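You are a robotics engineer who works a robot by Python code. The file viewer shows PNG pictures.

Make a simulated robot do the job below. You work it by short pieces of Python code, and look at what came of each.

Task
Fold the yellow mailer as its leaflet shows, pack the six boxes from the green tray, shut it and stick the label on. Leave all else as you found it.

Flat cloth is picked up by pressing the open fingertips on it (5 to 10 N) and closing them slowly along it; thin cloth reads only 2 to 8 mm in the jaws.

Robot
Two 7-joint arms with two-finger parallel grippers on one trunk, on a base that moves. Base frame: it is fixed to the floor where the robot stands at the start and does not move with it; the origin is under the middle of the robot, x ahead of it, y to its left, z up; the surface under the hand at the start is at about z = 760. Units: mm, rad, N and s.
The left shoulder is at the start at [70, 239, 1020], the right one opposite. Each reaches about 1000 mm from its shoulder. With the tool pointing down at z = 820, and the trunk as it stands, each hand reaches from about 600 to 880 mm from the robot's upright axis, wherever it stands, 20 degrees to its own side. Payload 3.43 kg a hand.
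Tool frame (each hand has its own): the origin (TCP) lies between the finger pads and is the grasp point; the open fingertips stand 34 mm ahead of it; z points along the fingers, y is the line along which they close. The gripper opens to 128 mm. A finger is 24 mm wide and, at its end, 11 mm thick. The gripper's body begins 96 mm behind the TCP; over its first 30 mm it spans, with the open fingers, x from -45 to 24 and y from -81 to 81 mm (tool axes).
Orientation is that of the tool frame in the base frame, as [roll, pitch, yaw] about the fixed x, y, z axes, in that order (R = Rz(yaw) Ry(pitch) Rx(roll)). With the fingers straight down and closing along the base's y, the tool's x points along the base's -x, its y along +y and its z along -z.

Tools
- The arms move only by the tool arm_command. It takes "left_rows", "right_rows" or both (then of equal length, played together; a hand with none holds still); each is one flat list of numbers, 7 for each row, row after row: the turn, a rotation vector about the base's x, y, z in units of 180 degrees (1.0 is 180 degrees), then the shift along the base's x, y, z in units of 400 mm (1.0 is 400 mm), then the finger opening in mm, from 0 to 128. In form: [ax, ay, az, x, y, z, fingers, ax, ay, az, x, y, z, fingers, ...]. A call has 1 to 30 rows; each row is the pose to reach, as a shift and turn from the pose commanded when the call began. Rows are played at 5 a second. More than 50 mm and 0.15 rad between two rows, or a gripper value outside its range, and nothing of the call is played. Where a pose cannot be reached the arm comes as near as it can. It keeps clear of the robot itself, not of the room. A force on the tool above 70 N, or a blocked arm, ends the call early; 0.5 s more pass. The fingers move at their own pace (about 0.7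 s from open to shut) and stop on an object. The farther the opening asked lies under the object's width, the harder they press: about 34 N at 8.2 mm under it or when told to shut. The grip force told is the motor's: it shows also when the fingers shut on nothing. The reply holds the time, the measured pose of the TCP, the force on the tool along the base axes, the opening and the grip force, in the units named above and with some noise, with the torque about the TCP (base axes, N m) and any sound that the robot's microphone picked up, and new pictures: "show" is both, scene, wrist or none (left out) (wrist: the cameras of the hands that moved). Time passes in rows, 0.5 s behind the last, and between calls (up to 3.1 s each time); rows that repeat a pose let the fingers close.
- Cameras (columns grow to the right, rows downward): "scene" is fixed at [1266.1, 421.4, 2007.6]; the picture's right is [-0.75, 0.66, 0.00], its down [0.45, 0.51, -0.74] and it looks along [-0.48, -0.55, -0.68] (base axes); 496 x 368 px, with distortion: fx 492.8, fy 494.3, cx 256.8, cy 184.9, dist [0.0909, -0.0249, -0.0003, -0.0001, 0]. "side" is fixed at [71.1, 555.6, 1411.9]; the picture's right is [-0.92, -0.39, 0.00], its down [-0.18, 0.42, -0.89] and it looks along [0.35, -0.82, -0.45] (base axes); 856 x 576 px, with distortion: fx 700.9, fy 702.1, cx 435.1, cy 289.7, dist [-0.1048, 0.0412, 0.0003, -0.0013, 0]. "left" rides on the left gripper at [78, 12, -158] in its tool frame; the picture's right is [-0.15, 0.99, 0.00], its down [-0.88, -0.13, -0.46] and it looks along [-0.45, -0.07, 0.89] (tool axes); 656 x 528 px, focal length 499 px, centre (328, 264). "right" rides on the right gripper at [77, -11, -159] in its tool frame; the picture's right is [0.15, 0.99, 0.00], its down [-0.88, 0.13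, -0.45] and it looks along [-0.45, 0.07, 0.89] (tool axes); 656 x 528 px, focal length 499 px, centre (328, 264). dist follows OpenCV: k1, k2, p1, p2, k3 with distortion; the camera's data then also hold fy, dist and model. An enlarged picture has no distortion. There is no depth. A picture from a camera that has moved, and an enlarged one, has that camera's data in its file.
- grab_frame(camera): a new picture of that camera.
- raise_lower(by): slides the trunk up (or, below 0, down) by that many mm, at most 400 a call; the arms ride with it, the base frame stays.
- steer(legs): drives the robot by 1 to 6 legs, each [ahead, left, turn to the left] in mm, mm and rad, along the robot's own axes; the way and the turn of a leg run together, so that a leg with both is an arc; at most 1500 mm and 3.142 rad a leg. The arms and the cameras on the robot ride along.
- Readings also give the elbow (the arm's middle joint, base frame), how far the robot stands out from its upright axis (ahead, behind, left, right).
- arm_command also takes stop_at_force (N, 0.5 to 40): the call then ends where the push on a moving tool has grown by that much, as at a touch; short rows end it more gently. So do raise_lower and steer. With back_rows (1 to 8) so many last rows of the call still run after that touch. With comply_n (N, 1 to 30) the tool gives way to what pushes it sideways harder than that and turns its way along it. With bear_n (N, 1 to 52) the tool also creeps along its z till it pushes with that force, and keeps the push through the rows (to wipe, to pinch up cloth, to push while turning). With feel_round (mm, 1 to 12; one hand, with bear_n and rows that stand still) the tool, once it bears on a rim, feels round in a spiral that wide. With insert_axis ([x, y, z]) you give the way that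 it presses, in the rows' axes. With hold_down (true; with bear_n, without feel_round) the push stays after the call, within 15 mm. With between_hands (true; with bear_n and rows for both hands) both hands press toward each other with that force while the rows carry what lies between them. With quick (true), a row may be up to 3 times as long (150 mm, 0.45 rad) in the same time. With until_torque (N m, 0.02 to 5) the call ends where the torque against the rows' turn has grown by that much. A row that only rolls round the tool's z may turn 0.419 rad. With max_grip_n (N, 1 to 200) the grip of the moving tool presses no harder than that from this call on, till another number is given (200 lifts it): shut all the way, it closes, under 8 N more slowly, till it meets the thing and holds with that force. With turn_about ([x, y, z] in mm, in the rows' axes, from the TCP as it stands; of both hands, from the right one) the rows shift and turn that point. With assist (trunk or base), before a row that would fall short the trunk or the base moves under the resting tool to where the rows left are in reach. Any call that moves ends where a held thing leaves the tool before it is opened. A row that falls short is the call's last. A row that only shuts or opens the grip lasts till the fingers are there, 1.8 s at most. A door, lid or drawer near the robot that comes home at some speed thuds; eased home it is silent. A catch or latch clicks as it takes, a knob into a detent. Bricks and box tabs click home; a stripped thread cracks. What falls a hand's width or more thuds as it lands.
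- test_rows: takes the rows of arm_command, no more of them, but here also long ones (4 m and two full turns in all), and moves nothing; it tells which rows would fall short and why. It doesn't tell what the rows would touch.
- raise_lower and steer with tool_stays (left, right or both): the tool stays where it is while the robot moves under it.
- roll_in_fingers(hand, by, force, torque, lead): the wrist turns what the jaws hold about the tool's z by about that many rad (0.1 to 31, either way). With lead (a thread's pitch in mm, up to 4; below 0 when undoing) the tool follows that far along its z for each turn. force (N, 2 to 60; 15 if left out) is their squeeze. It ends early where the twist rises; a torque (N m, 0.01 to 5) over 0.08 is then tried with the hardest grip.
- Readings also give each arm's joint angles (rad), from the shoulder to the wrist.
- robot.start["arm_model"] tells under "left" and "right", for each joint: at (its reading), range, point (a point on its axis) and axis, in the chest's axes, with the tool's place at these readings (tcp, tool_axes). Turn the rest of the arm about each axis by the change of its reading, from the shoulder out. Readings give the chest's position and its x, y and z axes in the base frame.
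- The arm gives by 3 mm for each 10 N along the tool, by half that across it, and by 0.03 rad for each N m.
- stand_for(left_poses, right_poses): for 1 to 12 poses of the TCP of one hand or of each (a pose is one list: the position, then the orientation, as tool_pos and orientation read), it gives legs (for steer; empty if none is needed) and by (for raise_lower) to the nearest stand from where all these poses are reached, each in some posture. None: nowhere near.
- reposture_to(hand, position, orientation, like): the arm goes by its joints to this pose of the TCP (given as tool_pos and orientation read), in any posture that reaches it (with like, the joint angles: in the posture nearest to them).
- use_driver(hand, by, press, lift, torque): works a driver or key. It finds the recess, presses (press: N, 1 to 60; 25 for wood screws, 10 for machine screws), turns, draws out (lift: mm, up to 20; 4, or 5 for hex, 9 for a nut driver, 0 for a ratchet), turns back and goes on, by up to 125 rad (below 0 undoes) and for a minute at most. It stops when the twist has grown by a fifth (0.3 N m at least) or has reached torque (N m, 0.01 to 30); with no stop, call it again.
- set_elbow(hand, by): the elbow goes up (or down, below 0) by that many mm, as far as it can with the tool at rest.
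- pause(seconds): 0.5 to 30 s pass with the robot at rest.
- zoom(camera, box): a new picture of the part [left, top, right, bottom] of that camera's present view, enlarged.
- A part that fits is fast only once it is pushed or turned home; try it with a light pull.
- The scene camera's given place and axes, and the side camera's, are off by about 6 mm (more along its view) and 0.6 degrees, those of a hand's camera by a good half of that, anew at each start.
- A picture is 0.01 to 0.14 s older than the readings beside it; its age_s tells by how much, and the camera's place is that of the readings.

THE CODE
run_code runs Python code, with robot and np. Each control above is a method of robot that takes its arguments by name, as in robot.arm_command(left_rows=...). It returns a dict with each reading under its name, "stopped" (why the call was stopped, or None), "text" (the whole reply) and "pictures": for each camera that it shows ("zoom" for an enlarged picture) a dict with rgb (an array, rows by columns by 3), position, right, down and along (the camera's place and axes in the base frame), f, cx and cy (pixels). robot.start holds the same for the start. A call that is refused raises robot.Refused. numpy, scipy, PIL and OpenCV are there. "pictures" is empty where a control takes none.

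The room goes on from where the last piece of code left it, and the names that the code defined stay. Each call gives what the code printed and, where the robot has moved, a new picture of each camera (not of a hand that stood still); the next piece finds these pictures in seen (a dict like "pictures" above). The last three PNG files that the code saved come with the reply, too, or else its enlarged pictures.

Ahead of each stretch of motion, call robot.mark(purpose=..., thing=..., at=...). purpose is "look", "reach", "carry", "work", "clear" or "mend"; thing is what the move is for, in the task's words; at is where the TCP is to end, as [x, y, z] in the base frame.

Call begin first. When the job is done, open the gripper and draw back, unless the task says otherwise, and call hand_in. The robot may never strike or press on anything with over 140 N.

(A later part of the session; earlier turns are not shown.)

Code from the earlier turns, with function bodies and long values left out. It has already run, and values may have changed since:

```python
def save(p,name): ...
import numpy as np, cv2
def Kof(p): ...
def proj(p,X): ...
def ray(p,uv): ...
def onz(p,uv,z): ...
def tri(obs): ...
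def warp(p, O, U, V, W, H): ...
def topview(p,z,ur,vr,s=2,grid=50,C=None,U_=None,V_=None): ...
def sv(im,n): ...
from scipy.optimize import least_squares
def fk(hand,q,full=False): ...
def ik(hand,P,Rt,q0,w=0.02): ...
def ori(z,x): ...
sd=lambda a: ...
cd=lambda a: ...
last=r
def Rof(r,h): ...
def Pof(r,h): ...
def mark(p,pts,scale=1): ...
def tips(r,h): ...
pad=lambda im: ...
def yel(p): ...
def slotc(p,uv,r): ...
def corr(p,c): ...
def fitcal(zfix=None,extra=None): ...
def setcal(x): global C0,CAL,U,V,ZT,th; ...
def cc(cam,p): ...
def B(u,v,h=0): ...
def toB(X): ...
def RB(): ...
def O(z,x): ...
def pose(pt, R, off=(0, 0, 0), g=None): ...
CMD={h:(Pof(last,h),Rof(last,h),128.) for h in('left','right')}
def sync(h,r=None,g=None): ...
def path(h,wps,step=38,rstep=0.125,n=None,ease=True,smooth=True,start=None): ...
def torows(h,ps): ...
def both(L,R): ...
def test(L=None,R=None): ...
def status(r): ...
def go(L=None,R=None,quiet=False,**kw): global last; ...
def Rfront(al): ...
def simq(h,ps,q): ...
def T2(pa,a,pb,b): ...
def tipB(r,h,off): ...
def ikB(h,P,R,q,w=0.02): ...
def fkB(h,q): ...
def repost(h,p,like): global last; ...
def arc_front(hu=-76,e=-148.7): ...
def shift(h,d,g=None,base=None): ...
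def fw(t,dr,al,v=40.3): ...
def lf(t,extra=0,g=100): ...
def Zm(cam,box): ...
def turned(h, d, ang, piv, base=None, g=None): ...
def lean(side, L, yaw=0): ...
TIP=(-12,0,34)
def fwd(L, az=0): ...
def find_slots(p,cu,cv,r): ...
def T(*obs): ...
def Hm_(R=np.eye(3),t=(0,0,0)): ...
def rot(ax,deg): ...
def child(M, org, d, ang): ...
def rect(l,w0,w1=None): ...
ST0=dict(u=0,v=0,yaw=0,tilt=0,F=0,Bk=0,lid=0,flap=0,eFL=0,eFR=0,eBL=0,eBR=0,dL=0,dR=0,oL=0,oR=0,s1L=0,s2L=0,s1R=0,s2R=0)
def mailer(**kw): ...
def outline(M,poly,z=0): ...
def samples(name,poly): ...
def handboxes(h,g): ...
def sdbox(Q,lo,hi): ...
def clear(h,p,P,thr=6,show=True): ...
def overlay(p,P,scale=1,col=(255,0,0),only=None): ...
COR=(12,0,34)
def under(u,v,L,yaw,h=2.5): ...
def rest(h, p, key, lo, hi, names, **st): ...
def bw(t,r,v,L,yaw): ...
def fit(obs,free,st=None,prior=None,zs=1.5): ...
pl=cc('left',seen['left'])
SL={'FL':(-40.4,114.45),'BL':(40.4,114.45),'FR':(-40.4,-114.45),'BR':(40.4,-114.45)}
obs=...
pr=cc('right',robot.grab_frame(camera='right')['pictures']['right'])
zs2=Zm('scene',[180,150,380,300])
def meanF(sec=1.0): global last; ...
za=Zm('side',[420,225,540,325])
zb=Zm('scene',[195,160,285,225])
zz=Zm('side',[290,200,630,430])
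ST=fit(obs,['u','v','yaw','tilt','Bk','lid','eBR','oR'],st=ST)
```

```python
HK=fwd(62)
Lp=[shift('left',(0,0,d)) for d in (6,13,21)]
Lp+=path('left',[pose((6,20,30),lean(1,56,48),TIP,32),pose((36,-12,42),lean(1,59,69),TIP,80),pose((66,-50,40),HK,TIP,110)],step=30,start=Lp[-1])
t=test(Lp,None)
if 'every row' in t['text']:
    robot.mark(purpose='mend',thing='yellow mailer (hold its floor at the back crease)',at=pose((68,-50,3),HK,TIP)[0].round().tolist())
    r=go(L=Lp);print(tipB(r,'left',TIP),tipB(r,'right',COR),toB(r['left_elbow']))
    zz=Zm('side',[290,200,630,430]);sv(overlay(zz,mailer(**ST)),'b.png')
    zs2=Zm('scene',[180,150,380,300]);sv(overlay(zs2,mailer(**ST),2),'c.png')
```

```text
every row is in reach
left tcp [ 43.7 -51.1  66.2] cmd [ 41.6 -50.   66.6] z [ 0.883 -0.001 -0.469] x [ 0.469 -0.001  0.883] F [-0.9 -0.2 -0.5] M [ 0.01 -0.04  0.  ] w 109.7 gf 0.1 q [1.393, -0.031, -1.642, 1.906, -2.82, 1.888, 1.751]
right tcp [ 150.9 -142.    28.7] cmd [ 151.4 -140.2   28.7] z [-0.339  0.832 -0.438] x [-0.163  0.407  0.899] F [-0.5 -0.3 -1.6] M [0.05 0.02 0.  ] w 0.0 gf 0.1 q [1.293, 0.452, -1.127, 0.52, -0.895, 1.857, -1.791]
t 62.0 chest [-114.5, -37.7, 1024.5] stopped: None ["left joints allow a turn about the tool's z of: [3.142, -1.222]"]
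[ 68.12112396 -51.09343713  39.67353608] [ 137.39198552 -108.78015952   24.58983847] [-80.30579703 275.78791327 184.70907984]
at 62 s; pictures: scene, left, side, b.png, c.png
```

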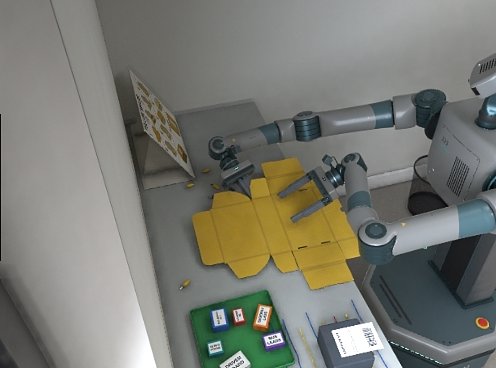

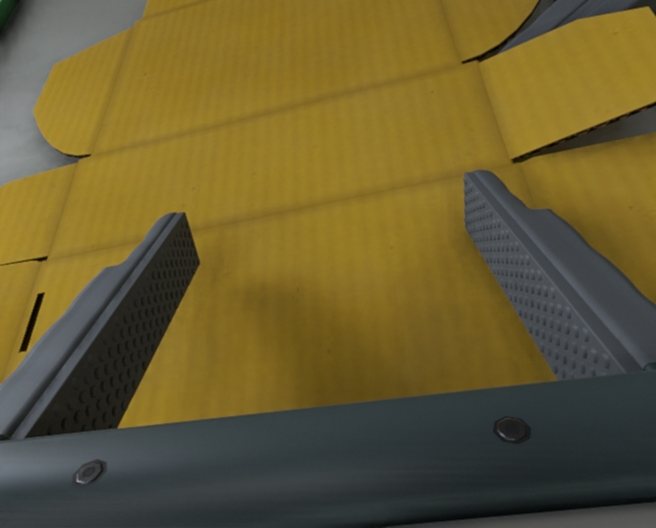

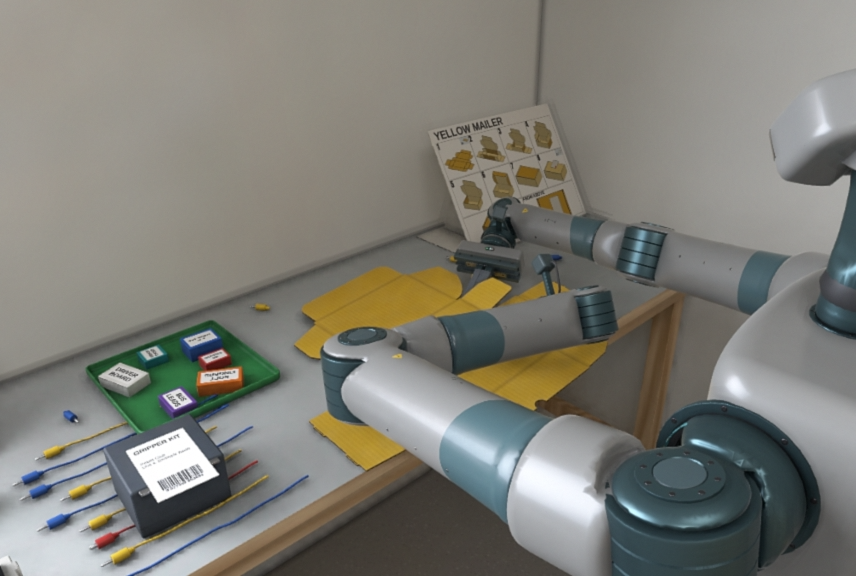

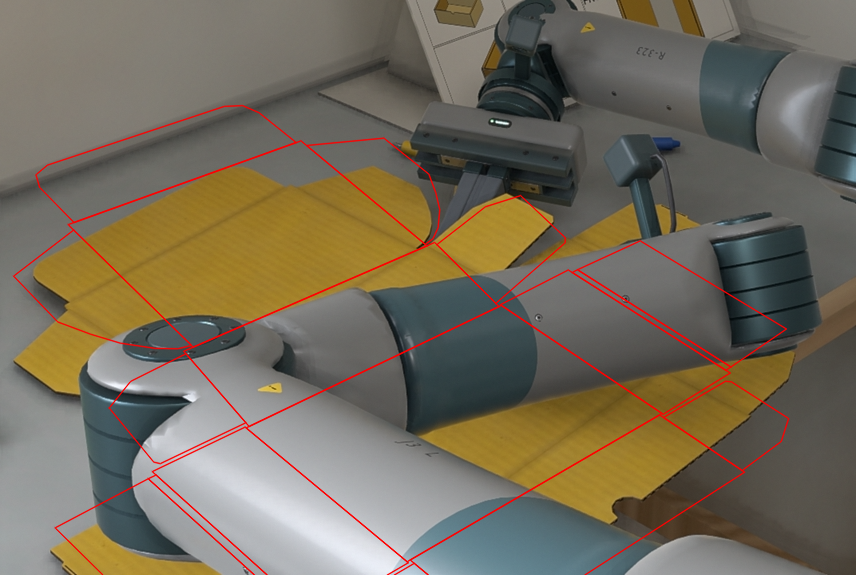

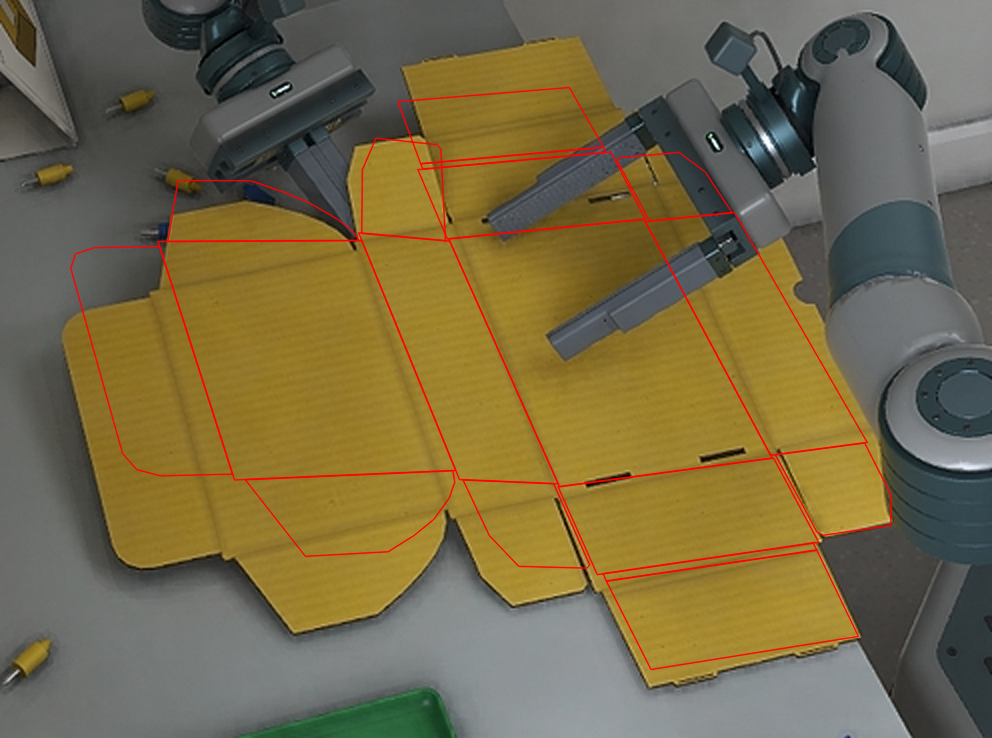

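```python
_m0=mailer
ST0.update(roll=0,dh=0)
def mailer(**kw):
    s=dict(ST0);s.update(kw);P=_m0(**s)
    G=Hm_(rot([1,0,0],s['roll']),(0,0,s['dh']))
    return {k:(G@M,poly) for k,(M,poly) in P.items()}
pl=cc('left',seen['left'])
def h2(uv): return ((uv[0]+.5)/2-.5,(uv[1]+.5)/2-.5)
obs=[(zs2,'base',SL['BL'],h2((607,479))),(zs2,'base',SL['FL'],h2((724,455))),(zs2,'base',SL['FR'],h2((608,198))),(pl,'base',SL['BL'],(32,322)),(pl,'base',(78.5,-119.5),(513,161)),(pl,'base',(78.5,119.5),(46,258)),
(zs2,'iR',(70.5,70.5),h2((402,67))),(zs2,'iR',(70.5,-70.5),h2((579,37))),(zs2,'iL',(70.5,-70.5),h2((648,686))),(zs2,'iL',(70.5,70.5),h2((857,637))),
(zz,'eBR',(72,56),(510,194)),(zz,'eBR',(72,6.5),(553,217)),(zs2,'eBR',(72,56),h2((355,147))),(pl,'eBR',(72,56),(646,6)),
(pl,'Bk',(73,-118),(478,61)),(pl,'Bk',(73,118),(78,160)),(zs2,'dL',(64,-120),h2((293,632))),(zz,'dL',(64,-120),(14,361)),(zz,'dR',(64,120),(375,166)),(zs2,'dR',(64,120),h2((175,213))),(zz,'iL',(70.5,-70.5),(51,551))]
ST=fit(obs,['u','v','yaw','tilt','roll','dh','Bk','lid','eBR','oL','oR'],st={**ST0,**ST,'Bk':0})
sv(overlay(zs2,mailer(**ST),2),'c.png');sv(overlay(pl,mailer(**ST)),'a.png')
print(clear('left',CMD['left'],mailer(**ST),thr=15),clear('right',CMD['right'],mailer(**ST),thr=6))
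test([pose((68,-50,h),HK,TIP,110) for h in (25,10,-5)],None)
```

```text
{'u': 22.7, 'v': -16.7, 'yaw': -1.5, 'tilt': 0.5, 'roll': -7.4, 'dh': 19.6, 'Bk': 1.2, 'lid': -2.7, 'eBR': 16.5, 'oL': 4.8, 'oR': -0.1} res [0.4 1.3 1.1 0.3 1.7 1.1 0.2 0.3 1.1 1.6 3.  1.1 1.5 0.8 0.5 0.8 1.  0.4
 0.7 3.  1.7]
[('base', 'f+', 1.7)] [('Bk', 'f+', -1.6), ('Bk', 'f-', 0.1), ('Bk', 'F+', -1.8), ('Bk', 'F-', 4.3), ('eBR', 'f+', -1.6), ('eBR', 'f-', -0.3), ('eBR', 'F+', -2.4), ('eBR', 'F-', -2.2), ('lid', 'F+', 5.6), ('dR', 'F+', 2.0), ('dR', 'rail', 3.1), ('table', 'f+', 3.0), ('table', 'f-', 3.0)]
every row is in reach
at 62 s; pictures: scene, side, c.png, a.png
```

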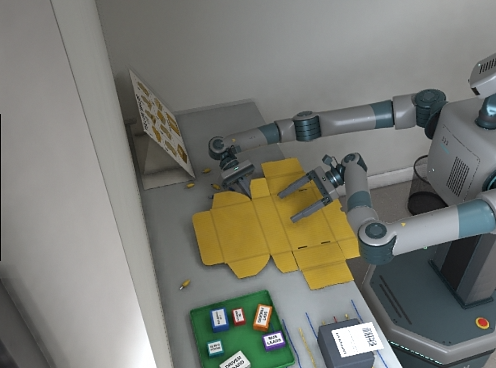

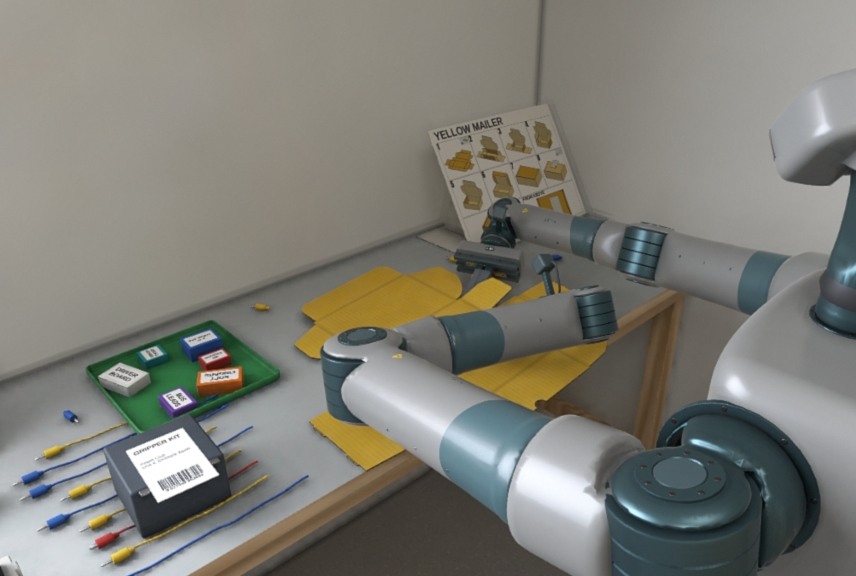

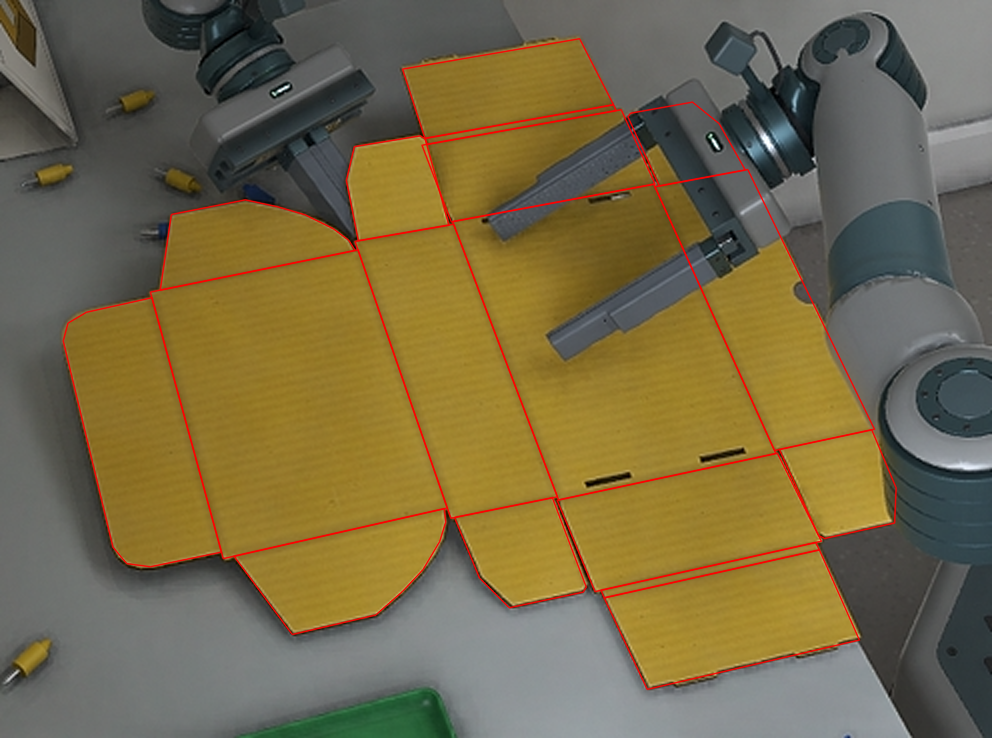

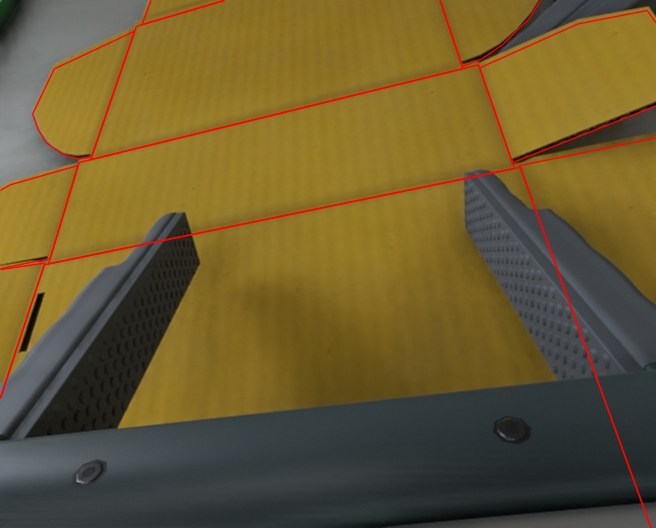

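```python
Lp=[pose((u,-50,h),HK,TIP,110) for u,h in [(69,33),(71,26),(72,19),(72,12),(72,6),(72,1),(72,-3)]]
robot.mark(purpose='work',thing='yellow mailer (hold its floor at the back crease)',at=pose((72,-50,3),HK,TIP)[0].round().tolist())
r=go(L=Lp,quiet=True);print(tipB(r,'left',TIP),(RB().T@np.array(r['left_contact_force'])).round(1),(RB().T@np.array(r['right_contact_force'])).round(1))
c=CMD['left'];r=go(L=[c]*2,bear_n=26,insert_axis=[0,0,-1],hold_down=True);print(tipB(r,'left',TIP),tipB(r,'right',COR))
zs2=Zm('scene',[180,150,380,300]);sv(overlay(zs2,mailer(u=20,v=-17,yaw=-1.5,Bk=40,eBR=30),2),'c.png')
```

```text
[ 73.39823461 -50.82509925   4.24227117] [-0.1 -0.3 16.2] [ 0.   0.4 -9.2]
left tcp [ 48.3 -51.4  30. ] cmd [ 48.3 -51.4  30. ] z [ 0.894  0.001 -0.447] x [0.447 0.002 0.894] F [ 0.3 -0.7 21.7] M [ 0.16 -0.53 -0.03] w 109.7 gf 0.2 q [1.511, -0.063, -1.859, 1.869, -2.733, 1.784, 1.977]
right tcp [ 151.  -142.1   25.2] cmd [ 151.4 -140.2   28.7] z [-0.337  0.831 -0.442] x [-0.167  0.409  0.897] F [  0.3   0.3 -10.6] M [-0.1  -0.14  0.01] w 0.0 gf 0.1 q [1.295, 0.461, -1.126, 0.543, -0.895, 1.848, -1.778]
t 64.3 chest [-115.8, -36.3, 1018.3] stopped: None ['left_mean force: [0.1, 0.0, 17.54]', 'left_still pressing with: 26', 'right_mean force: [-0.21, -0.56, -10.36]', "left joints allow a turn about the tool's z of: [2.269, -1.222]"]
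[ 73.34828786 -51.33324336   4.06698639] [ 137.50199775 -108.96939605   20.94645806]
at 64 s; pictures: scene, left, side, c.png
```

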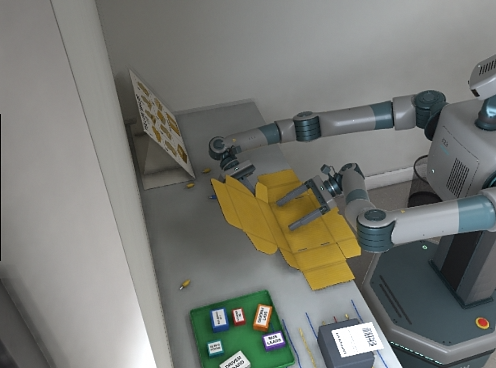

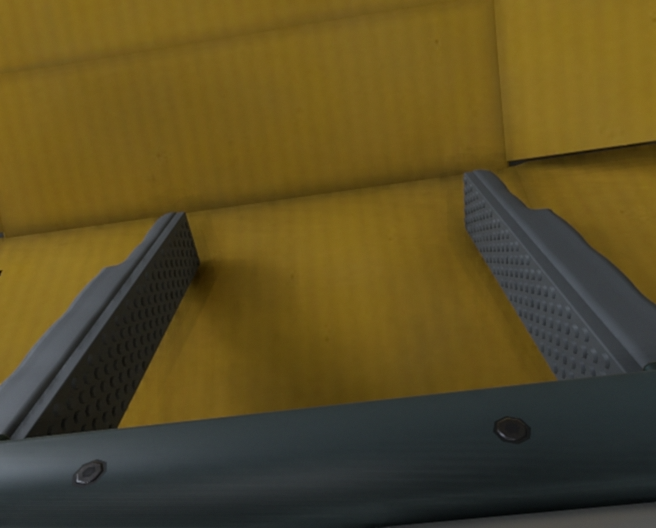

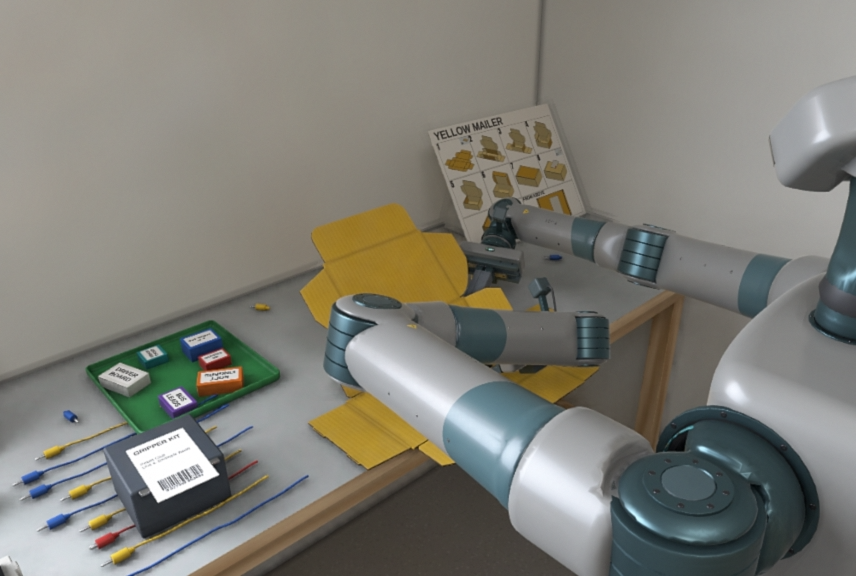

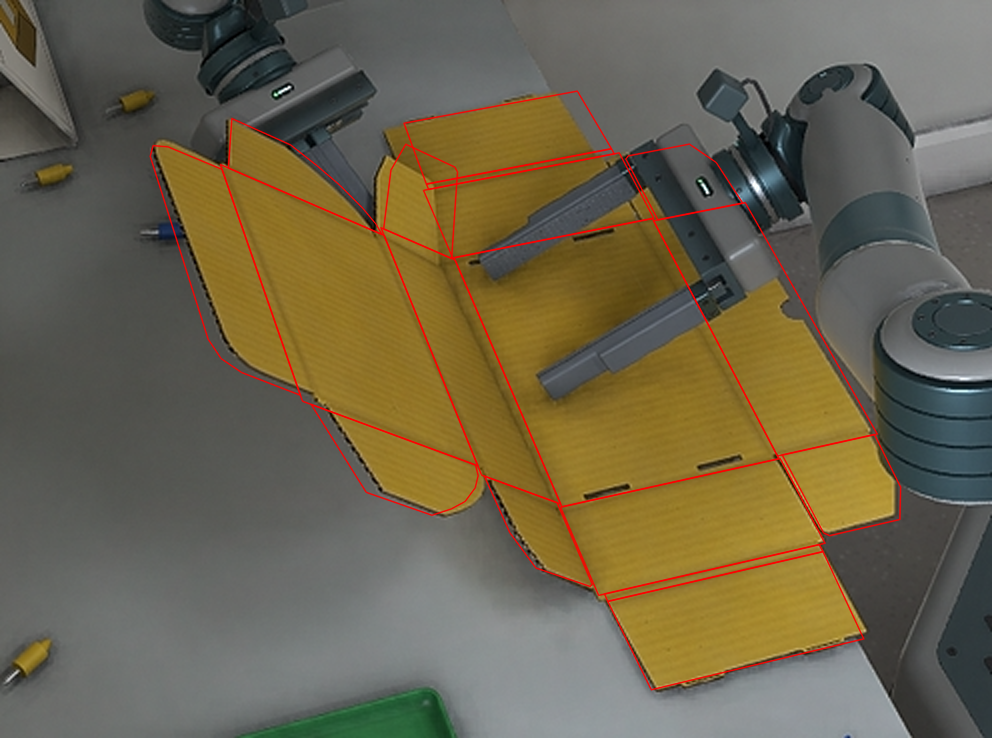

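```python
pl=cc('left',seen['left']);zz=Zm('side',[290,180,630,410]);sdd=cc('side',seen['side'])
obs=[(zs2,'base',SL['BL'],h2((606,491))),(zs2,'base',SL['FL'],h2((719,462))),(zs2,'base',SL['FR'],h2((594,235))),(pl,'base',(78.5,-119.5),(510,163)),
(zs2,'iR',(70.5,70.5),h2((385,131))),(zs2,'iL',(70.5,-70.5),h2((651,689))),(zs2,'iL',(70.5,70.5),h2((865,631))),(sdd,'iL',(70.5,-70.5),(309,421)),(sdd,'iL',(70.5,70.5),(366,469)),
(zs2,'eBR',(72,56),h2((388,156))),(sdd,'eBR',(72,56),(499,289)),(zs2,'Bk',(73,-114),h2((376,230))),(zs2,'Bk',(73,114),h2((484,476))),
(zs2,'dL',(64,-120),h2((382,489))),(sdd,'dL',(64,-120),(301,292)),(sdd,'dR',(64,120),(451,233)),(zs2,'dR',(64,120),h2((230,118)))]
ST=fit(obs,['u','v','yaw','tilt','Bk','lid','eBR'],st={**ST0,'u':20,'v':-17,'Bk':40,'eBR':20})
sv(overlay(zs2,mailer(**ST),2),'c.png');sv(overlay(zz,mailer(**ST)),'a.png')
print(clear('right',(Pof(last,'right'),Rof(last,'right'),0),mailer(**ST),thr=6))
```

```text
{'u': 28.4, 'v': -14.8, 'yaw': 0.3, 'tilt': -0.2, 'Bk': 45.4, 'lid': -2.2, 'eBR': 19.7} res [1.  1.3 0.4 1.7 1.4 3.7 3.8 3.9 4.  2.7 2.9 2.3 3.  0.5 2.4 2.7 1.6]
[('Bk', 'f+', 5.2), ('Bk', 'f-', -1.7), ('eBR', 'f+', 5.2), ('eBR', 'f-', -1.4), ('eBR', 'F-', 0.2), ('table', 'f+', -0.6), ('table', 'f-', -0.6)]
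at 64 s; pictures: c.png, a.png
```

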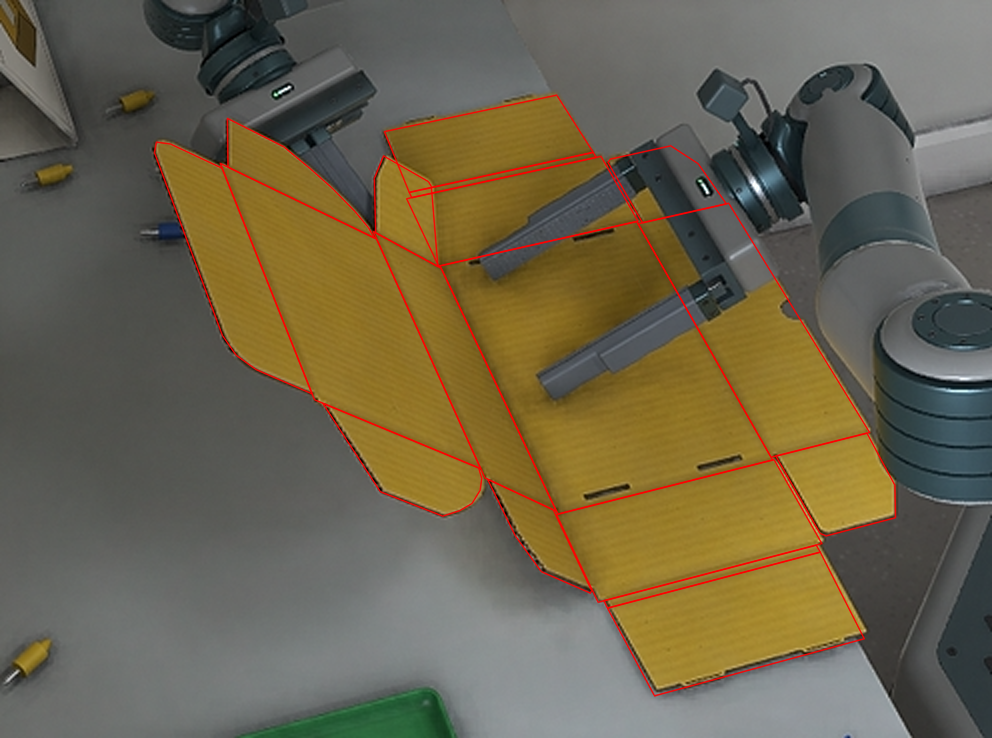

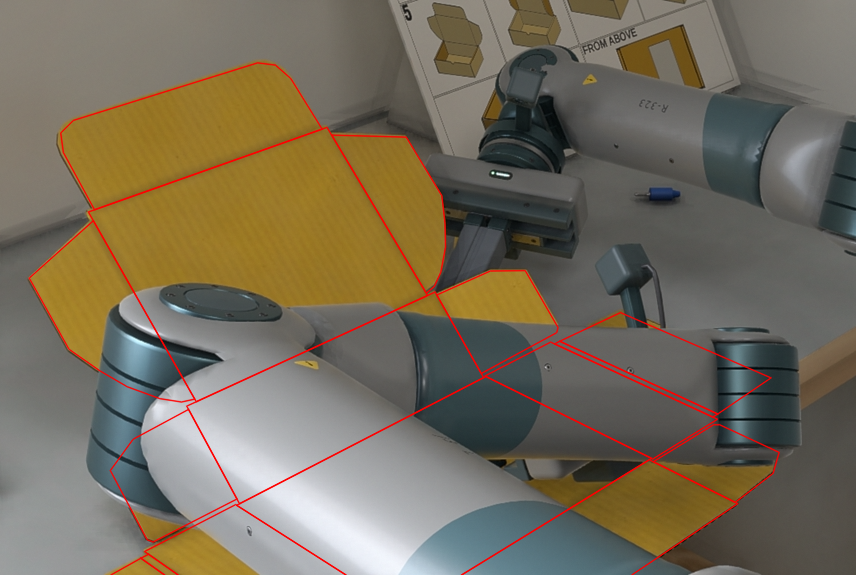

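```python
NC=(12,-9,34)
def bw(t,r,v,L,yaw,hu=105,off=NC): return pose((hu+r*cd(t),v,1.5+r*sd(t)),lean(-1,L,yaw),off,0)
print(toB(CMD['right'][0]+CMD['right'][1]@np.array(NC)))
BW=[(40,44,-107,65,-22),(39,56,-107,66,-21),(43,66,-106,68,-20),(53,69,-104,70,-19),(64,69,-102,72,-18),(75,69,-100,72,-18),(85,70,-100,72,-18),(93,72,-100,72,-18)]
st={k:v for k,v in ST.items() if k!='Bk'}
for a in BW: print(a,rest('right',bw(*a),'Bk',a[0]-20,a[0]+25,['Bk','eBR','lid','dR'],**st))
Rp=[bw(*a) for a in BW]
t=test(None,Rp)
if 'every row' in t['text']:
    robot.mark(purpose='work',thing='back wall of the yellow mailer',at=Rp[-1][0].round().tolist())
    r=go(R=Rp);print(tipB(r,'right',NC))
    zs2=Zm('scene',[180,130,380,280]);zz=Zm('side',[290,160,630,390])
    sv(overlay(zs2,mailer(**{**ST,'Bk':95}),2),'c.png');sv(overlay(zz,mailer(**{**ST,'Bk':95})),'a.png')
```

```text
[ 129.65534531 -110.37145934   24.57105711]
(40, 44, -107, 65, -22) (np.float64(47.0), [('Bk', 'f-', -0.8), ('eBR', 'f-', -0.5)])
(39, 56, -107, 66, -21) (np.float64(45.0), [('Bk', 'f-', -0.9), ('eBR', 'f-', -0.9)])
(43, 66, -106, 68, -20) (np.float64(50.0), [('dR', 'F-', -0.1)])
(53, 69, -104, 70, -19) (np.float64(58.0), [('dR', 'F-', -1.2)])
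(64, 69, -102, 72, -18) (np.float64(68.0), [('Bk', 'f-', -0.4)])
(75, 69, -100, 72, -18) (np.float64(79.0), [('Bk', 'f-', -0.5)])
(85, 70, -100, 72, -18) (np.float64(89.0), [('Bk', 'f-', -0.1)])
(93, 72, -100, 72, -18) (np.float64(97.0), [('Bk', 'f-', -0.6), ('lid', 'f-', -0.5)])
right hand would fall short: row 2, 3 (row 2: joint 6 at its end (1 is at the shoulder); short by 8.0 mm and 0.017 rad; another posture of the arm reaches the last pose; with assist the robot looks for a place from which the rows are in reach)
at 64 s; pictures: scene, side
```

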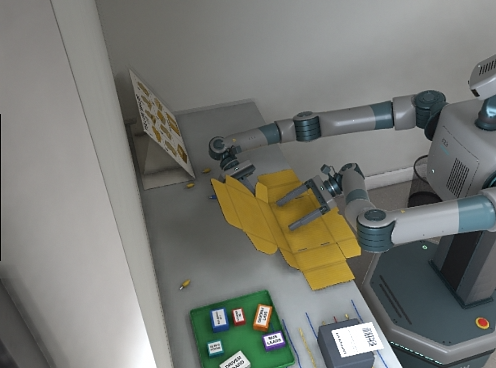

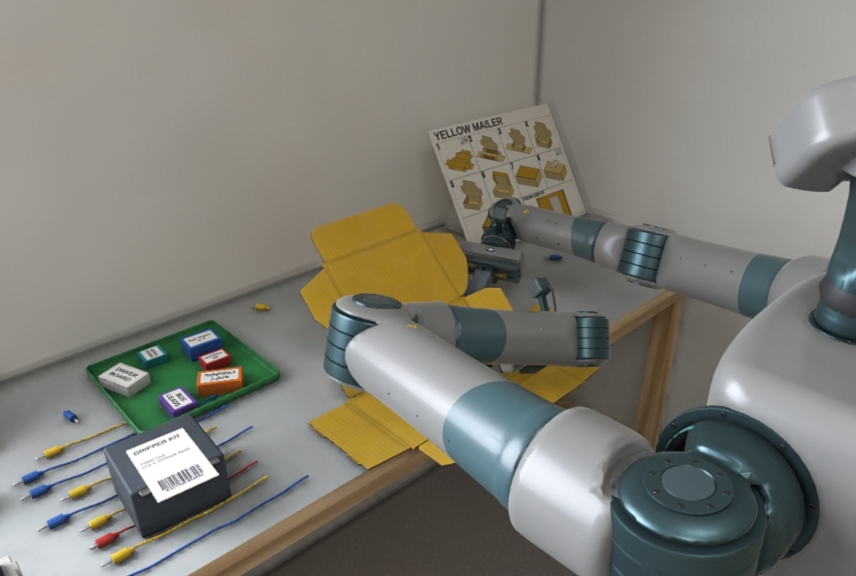

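```python
BW=[(42,41,-108,65,-20),(45,50,-107,66,-17),(51,59,-105,68,-15),(59,65,-103,70,-14),(68,68,-101,72,-14),(77,69,-100,72,-14),(86,70,-100,72,-14),(93,72,-100,72,-14)]
for a in BW: print(a,rest('right',bw(*a),'Bk',a[0]-20,a[0]+25,['Bk','eBR','lid','dR'],**st))
Rp=[bw(*a) for a in BW]
t=test(None,Rp)
if 'every row' in t['text']:
    robot.mark(purpose='work',thing='back wall of the yellow mailer',at=Rp[-1][0].round().tolist())
    r=go(R=Rp);print(tipB(r,'right',NC))
    zs2=Zm('scene',[180,130,380,280]);zz=Zm('side',[290,160,630,390])
    sv(overlay(zs2,mailer(**{**ST,'Bk':95}),2),'c.png');sv(overlay(zz,mailer(**{**ST,'Bk':95})),'a.png')
```

```text
(42, 41, -108, 65, -20) (np.float64(50.0), [('Bk', 'f-', -0.3), ('eBR', 'f-', -0.2)])
(45, 50, -107, 66, -17) (np.float64(52.0), [('Bk', 'f-', -0.2), ('eBR', 'f-', -0.1)])
(51, 59, -105, 68, -15) (np.float64(56.0), [('Bk', 'f-', -0.7), ('eBR', 'f-', -0.8)])
(59, 65, -103, 70, -14) (np.float64(63.0), [('Bk', 'f-', -0.9), ('lid', 'f-', -0.2), ('dR', 'f-', -0.0)])
(68, 68, -101, 72, -14) (np.float64(72.0), [('Bk', 'f-', -0.5), ('dR', 'F-', -0.9)])
(77, 69, -100, 72, -14) (np.float64(81.0), [('Bk', 'f-', -0.6)])
(86, 70, -100, 72, -14) (np.float64(90.0), [('Bk', 'f-', -0.2)])
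(93, 72, -100, 72, -14) (np.float64(98.0), [('Bk', 'f-', -0.0)])
every row is in reach
left tcp [ 48.  -51.3  29.6] cmd [ 48.3 -51.4  30. ] z [ 0.899  0.002 -0.437] x [0.437 0.001 0.899] F [-0.8 -0.5 27.9] M [ 0.16 -0.72 -0.01] w 109.4 gf 0.2 q [1.503, -0.065, -1.873, 1.862, -2.751, 1.782, 1.984]
right tcp [ 115.5 -132.7   73.5] cmd [ 118.7 -132.8   72.5] z [-0.223  0.924 -0.31 ] x [-0.08   0.3    0.951] F [ 4.6 -0.4 -4.4] M [-0.08 -0.18 -0.12] w 0.0 gf 0.1 q [1.155, 0.681, -1.009, 1.03, -0.74, 1.58, -1.508]
t 66.4 chest [-117.9, -37.0, 1022.7] stopped: None ['left_still pressing with: 26', "right joints allow a turn about the tool's z of: [5.061, -1.571]"]
[ 98.25181247 -99.80759889  74.29317207]
at 66 s; pictures: scene, right, side, c.png, a.png
```

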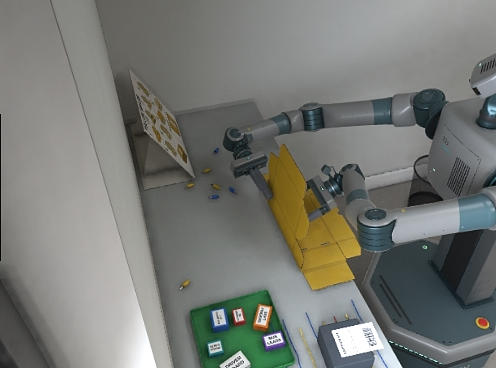

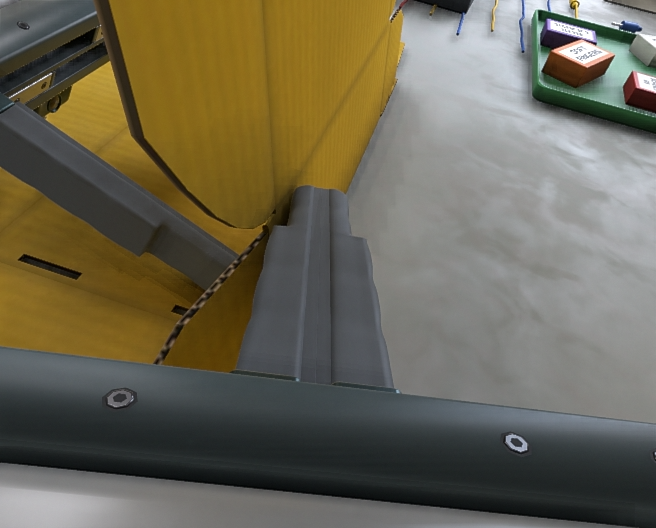

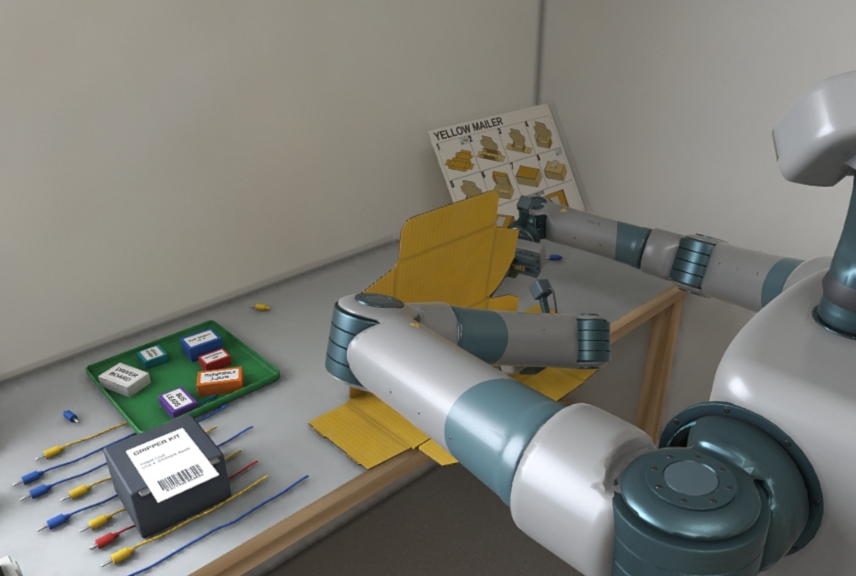

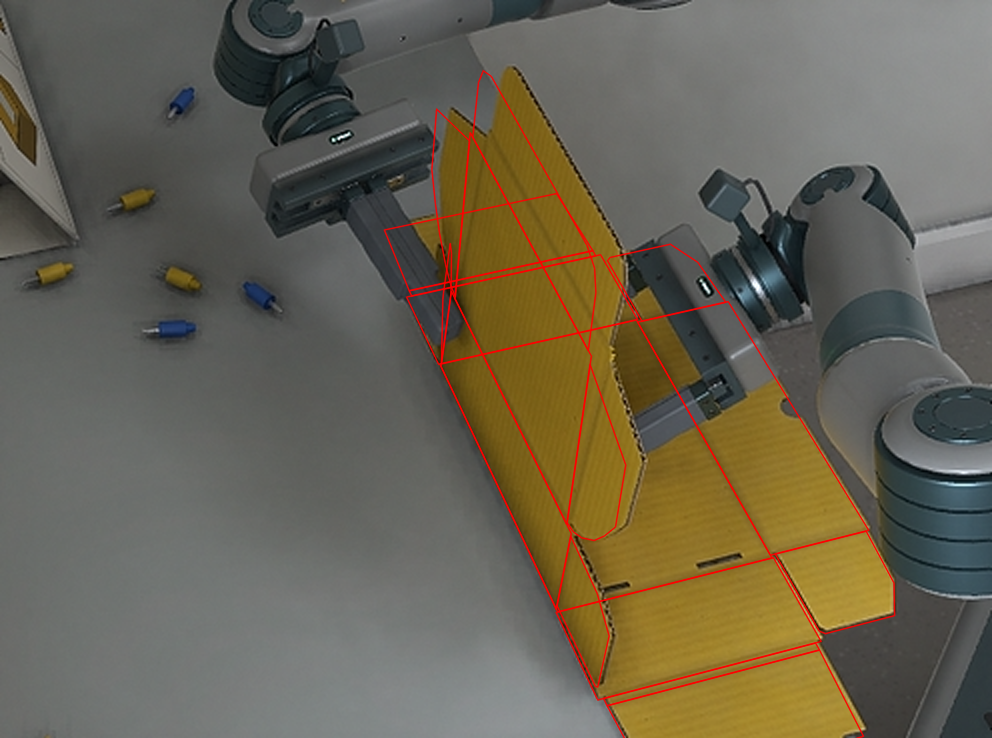

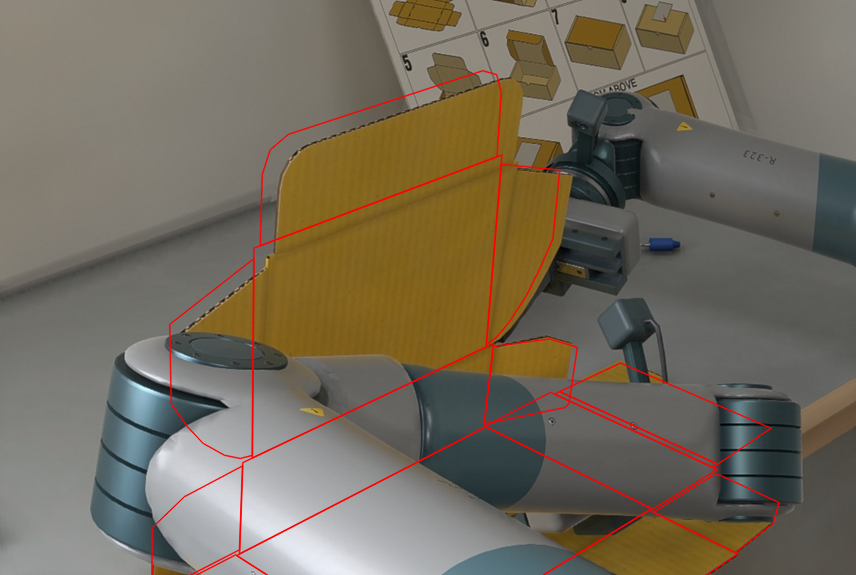

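```python
obs=[(zs2,'base',SL['FL'],h2((719,561))),(zs2,'iL',(70.5,70.5),h2((865,731))),
(zs2,'dL',(64,-120),h2((644,459))),(zz,'dR',(64,120),(571,175)),(zs2,'dR',(64,120),h2((451,109))),(zz,'lid',(149,110),(268,257)),(zz,'lid',(149,-110),(517,165)),(zz,'Bk',(73,-114),(493,345)),(zs2,'Bk',(73,114),h2((574,531))),(zs2,'eBL',(72,-6.5),h2((601,683))),(zz,'eBR',(72,56),(572,348))]
ST=fit(obs,['u','v','Bk','lid','eBR'],st={**ST,'Bk':97})
st={k:v for k,v in ST.items() if k!='Bk'}
off=Pof(last,'right')-CMD['right'][0]
def act(p): return (p[0]+off,p[1],p[2])
for d in (0,4,8,10,12):
    print(d,rest('right',act(shift('right',(-d,0,-1))),'Bk',85,125,['Bk'],**st))
```

```text
{'u': 27.5, 'v': -14.7, 'Bk': 95.6, 'lid': 1.3, 'eBR': 14.5} res [0.6 2.1 1.4 0.6 1.8 0.4 2.4 1.2 2.1 1.9 3.2]
0 (np.float64(100.0), [('Bk', 'f-', -0.6)])
4 (np.float64(105.0), [('Bk', 'f-', -0.1)])
8 (np.float64(109.0), [('Bk', 'f-', -0.6)])
10 (np.float64(111.0), [('Bk', 'f-', -0.6)])
12 (np.float64(113.0), [('Bk', 'f-', -0.1)])
at 66 s; pictures: none, as the robot has not moved
```

```python
Rp=[shift('right',d) for d in [(-5,0,-1.5),(-10,0,-3),(-10,0,-3),(-2,-1,-1),(10,-4,-1),(20,-8,-3),(24,-10,-5)]]
robot.mark(purpose='work',thing='back wall of the yellow mailer',at=Rp[1][0].round().tolist())
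r=go(R=Rp)
zs2=Zm('scene',[180,130,380,280]);zz=Zm('side',[290,160,630,390])
S_={**ST,'Bk':90,'lid':0}
sv(overlay(zs2,mailer(**S_),2),'c.png');sv(overlay(zz,mailer(**S_)),'a.png')
```

```text
left tcp [ 47.4 -50.   28.7] cmd [ 48.3 -51.4  30. ] z [ 0.899  0.003 -0.437] x [0.437 0.001 0.899] F [ 0.7  0.5 26.2] M [ 0.13 -0.68 -0.02] w 109.4 gf 0.1 q [1.503, -0.065, -1.873, 1.862, -2.751, 1.782, 1.983]
right tcp [ 140.5 -142.4   70.7] cmd [ 142.7 -142.8   67.5] z [-0.23   0.924 -0.306] x [-0.077  0.296  0.952] F [2.  1.3 1.3] M [ 0.03  0.01 -0.07] w 0.0 gf 0.1 q [1.199, 0.607, -1.016, 0.834, -0.757, 1.677, -1.576]
t 68.2 chest [-118.3, -36.5, 1022.8] stopped: None ['left_still pressing with: 26', "right joints allow a turn about the tool's z of: [4.887, -1.396]"]
at 68 s; pictures: scene, right, side, c.png, a.png
```

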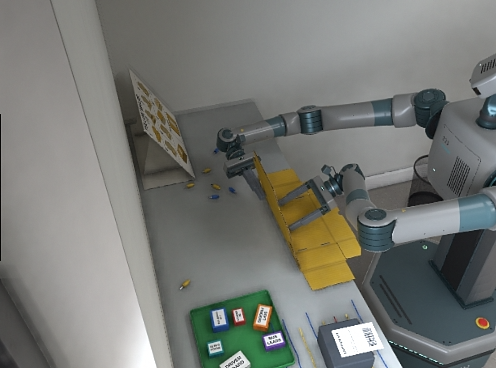

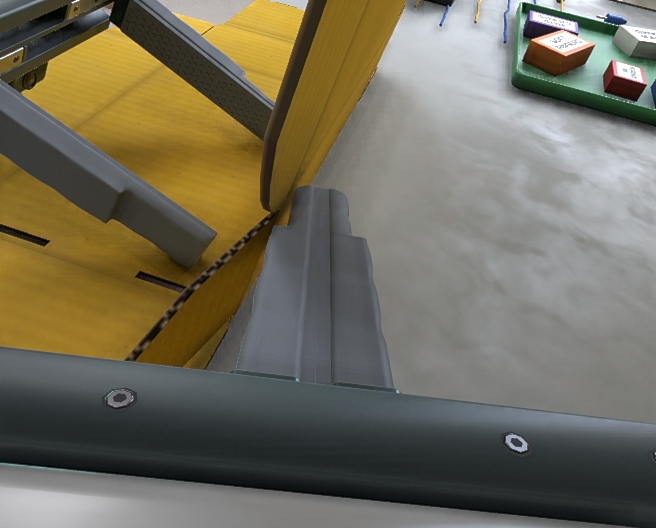

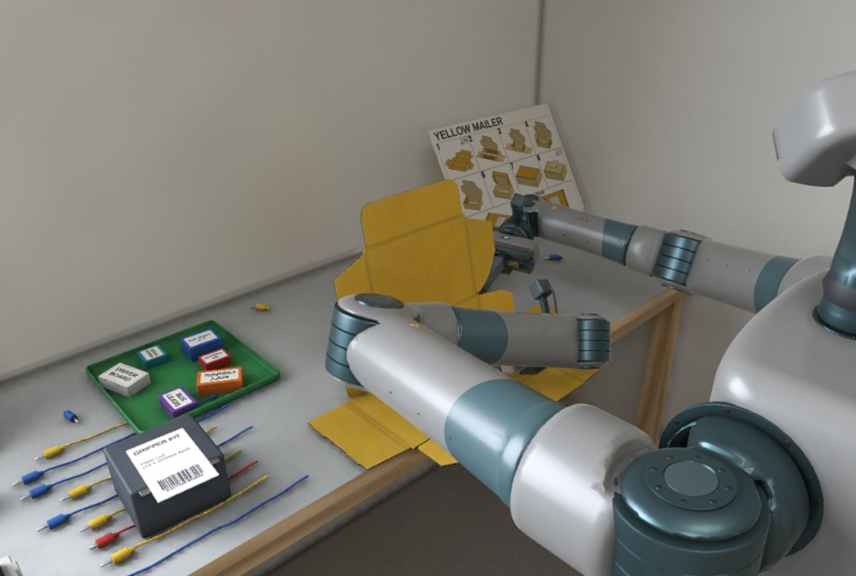

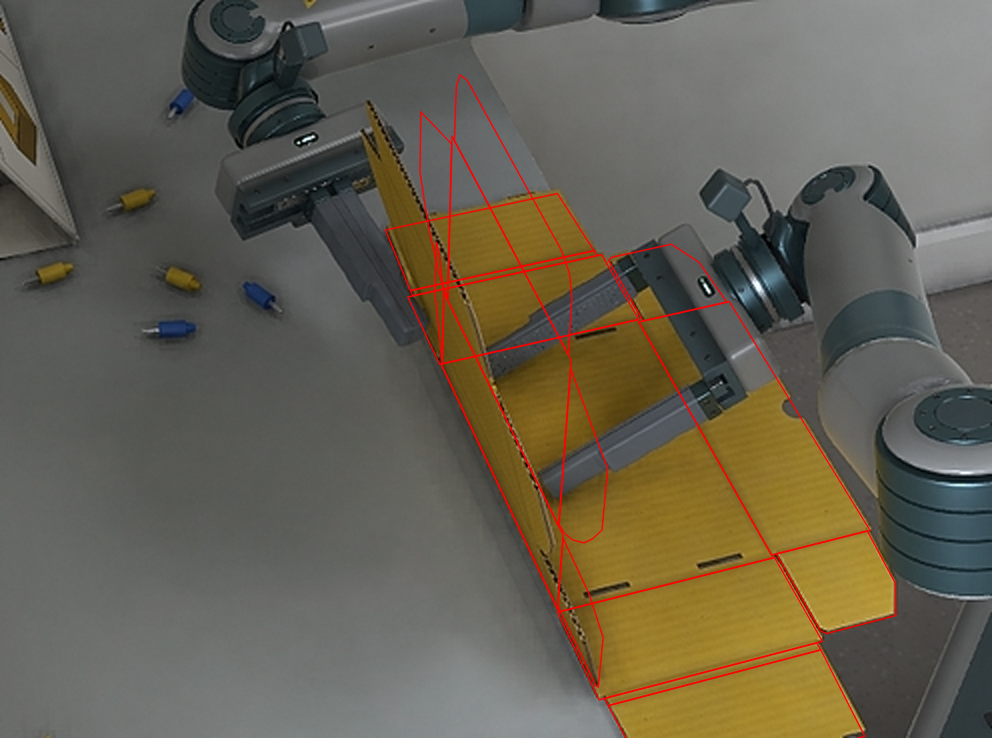

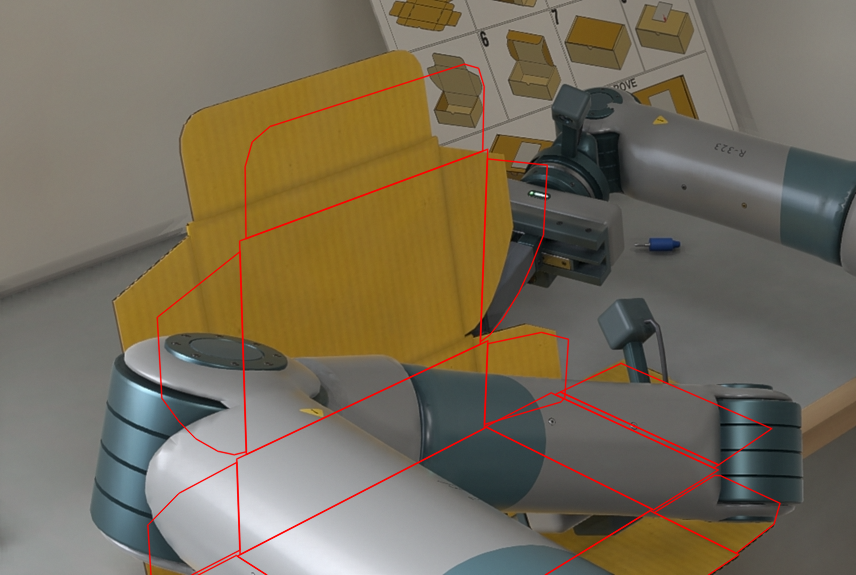

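```python
r=meanF(0.8)
zs2=Zm('scene',[180,130,380,280]);zz=Zm('side',[290,160,630,390])
obs=[(zz,'dR',(64,120),(503,154)),(zz,'dL',(64,-120),(113,299)),(zz,'lid',(149,110),(187,224)),(zz,'lid',(149,-110),(437,137)),(zs2,'Bk',(73,114),h2((543,552))),(zs2,'eBL',(72,-6.5),h2((597,684))),(zz,'eBR',(72,56),(555,331))]
ST=fit(obs,['Bk','lid','eBR'],st={**ST,'Bk':75})
sv(overlay(zz,mailer(**ST)),'a.png')
print(clear('right',(Pof(last,'right'),Rof(last,'right'),0),mailer(**ST),thr=8))
zq=Zm('right',[230,150,370,260]);save(zq,'b.png')
```

```text
left meanF [ 0.31 -0.41 26.76] M [ 0.14 -0.66 -0.05] tcp [ 47.4 -50.   28.7]
right meanF [1.58 0.32 1.02] M [ 0.06 -0.01 -0.05] tcp [ 140.8 -142.5   70.4]
{'Bk': 78.7, 'lid': -2.6, 'eBR': 12.1} res [ 0.8  1.5  1.1  1.3 10.2  1.7  0.6]
[('Bk', 'f-', 0.7), ('eBR', 'f-', 5.9), ('lid', 'f-', 0.7), ('dR', 'f-', 2.6), ('dR', 'F-', 2.0)]
at 69 s; pictures: scene, side, a.png, b.png
```

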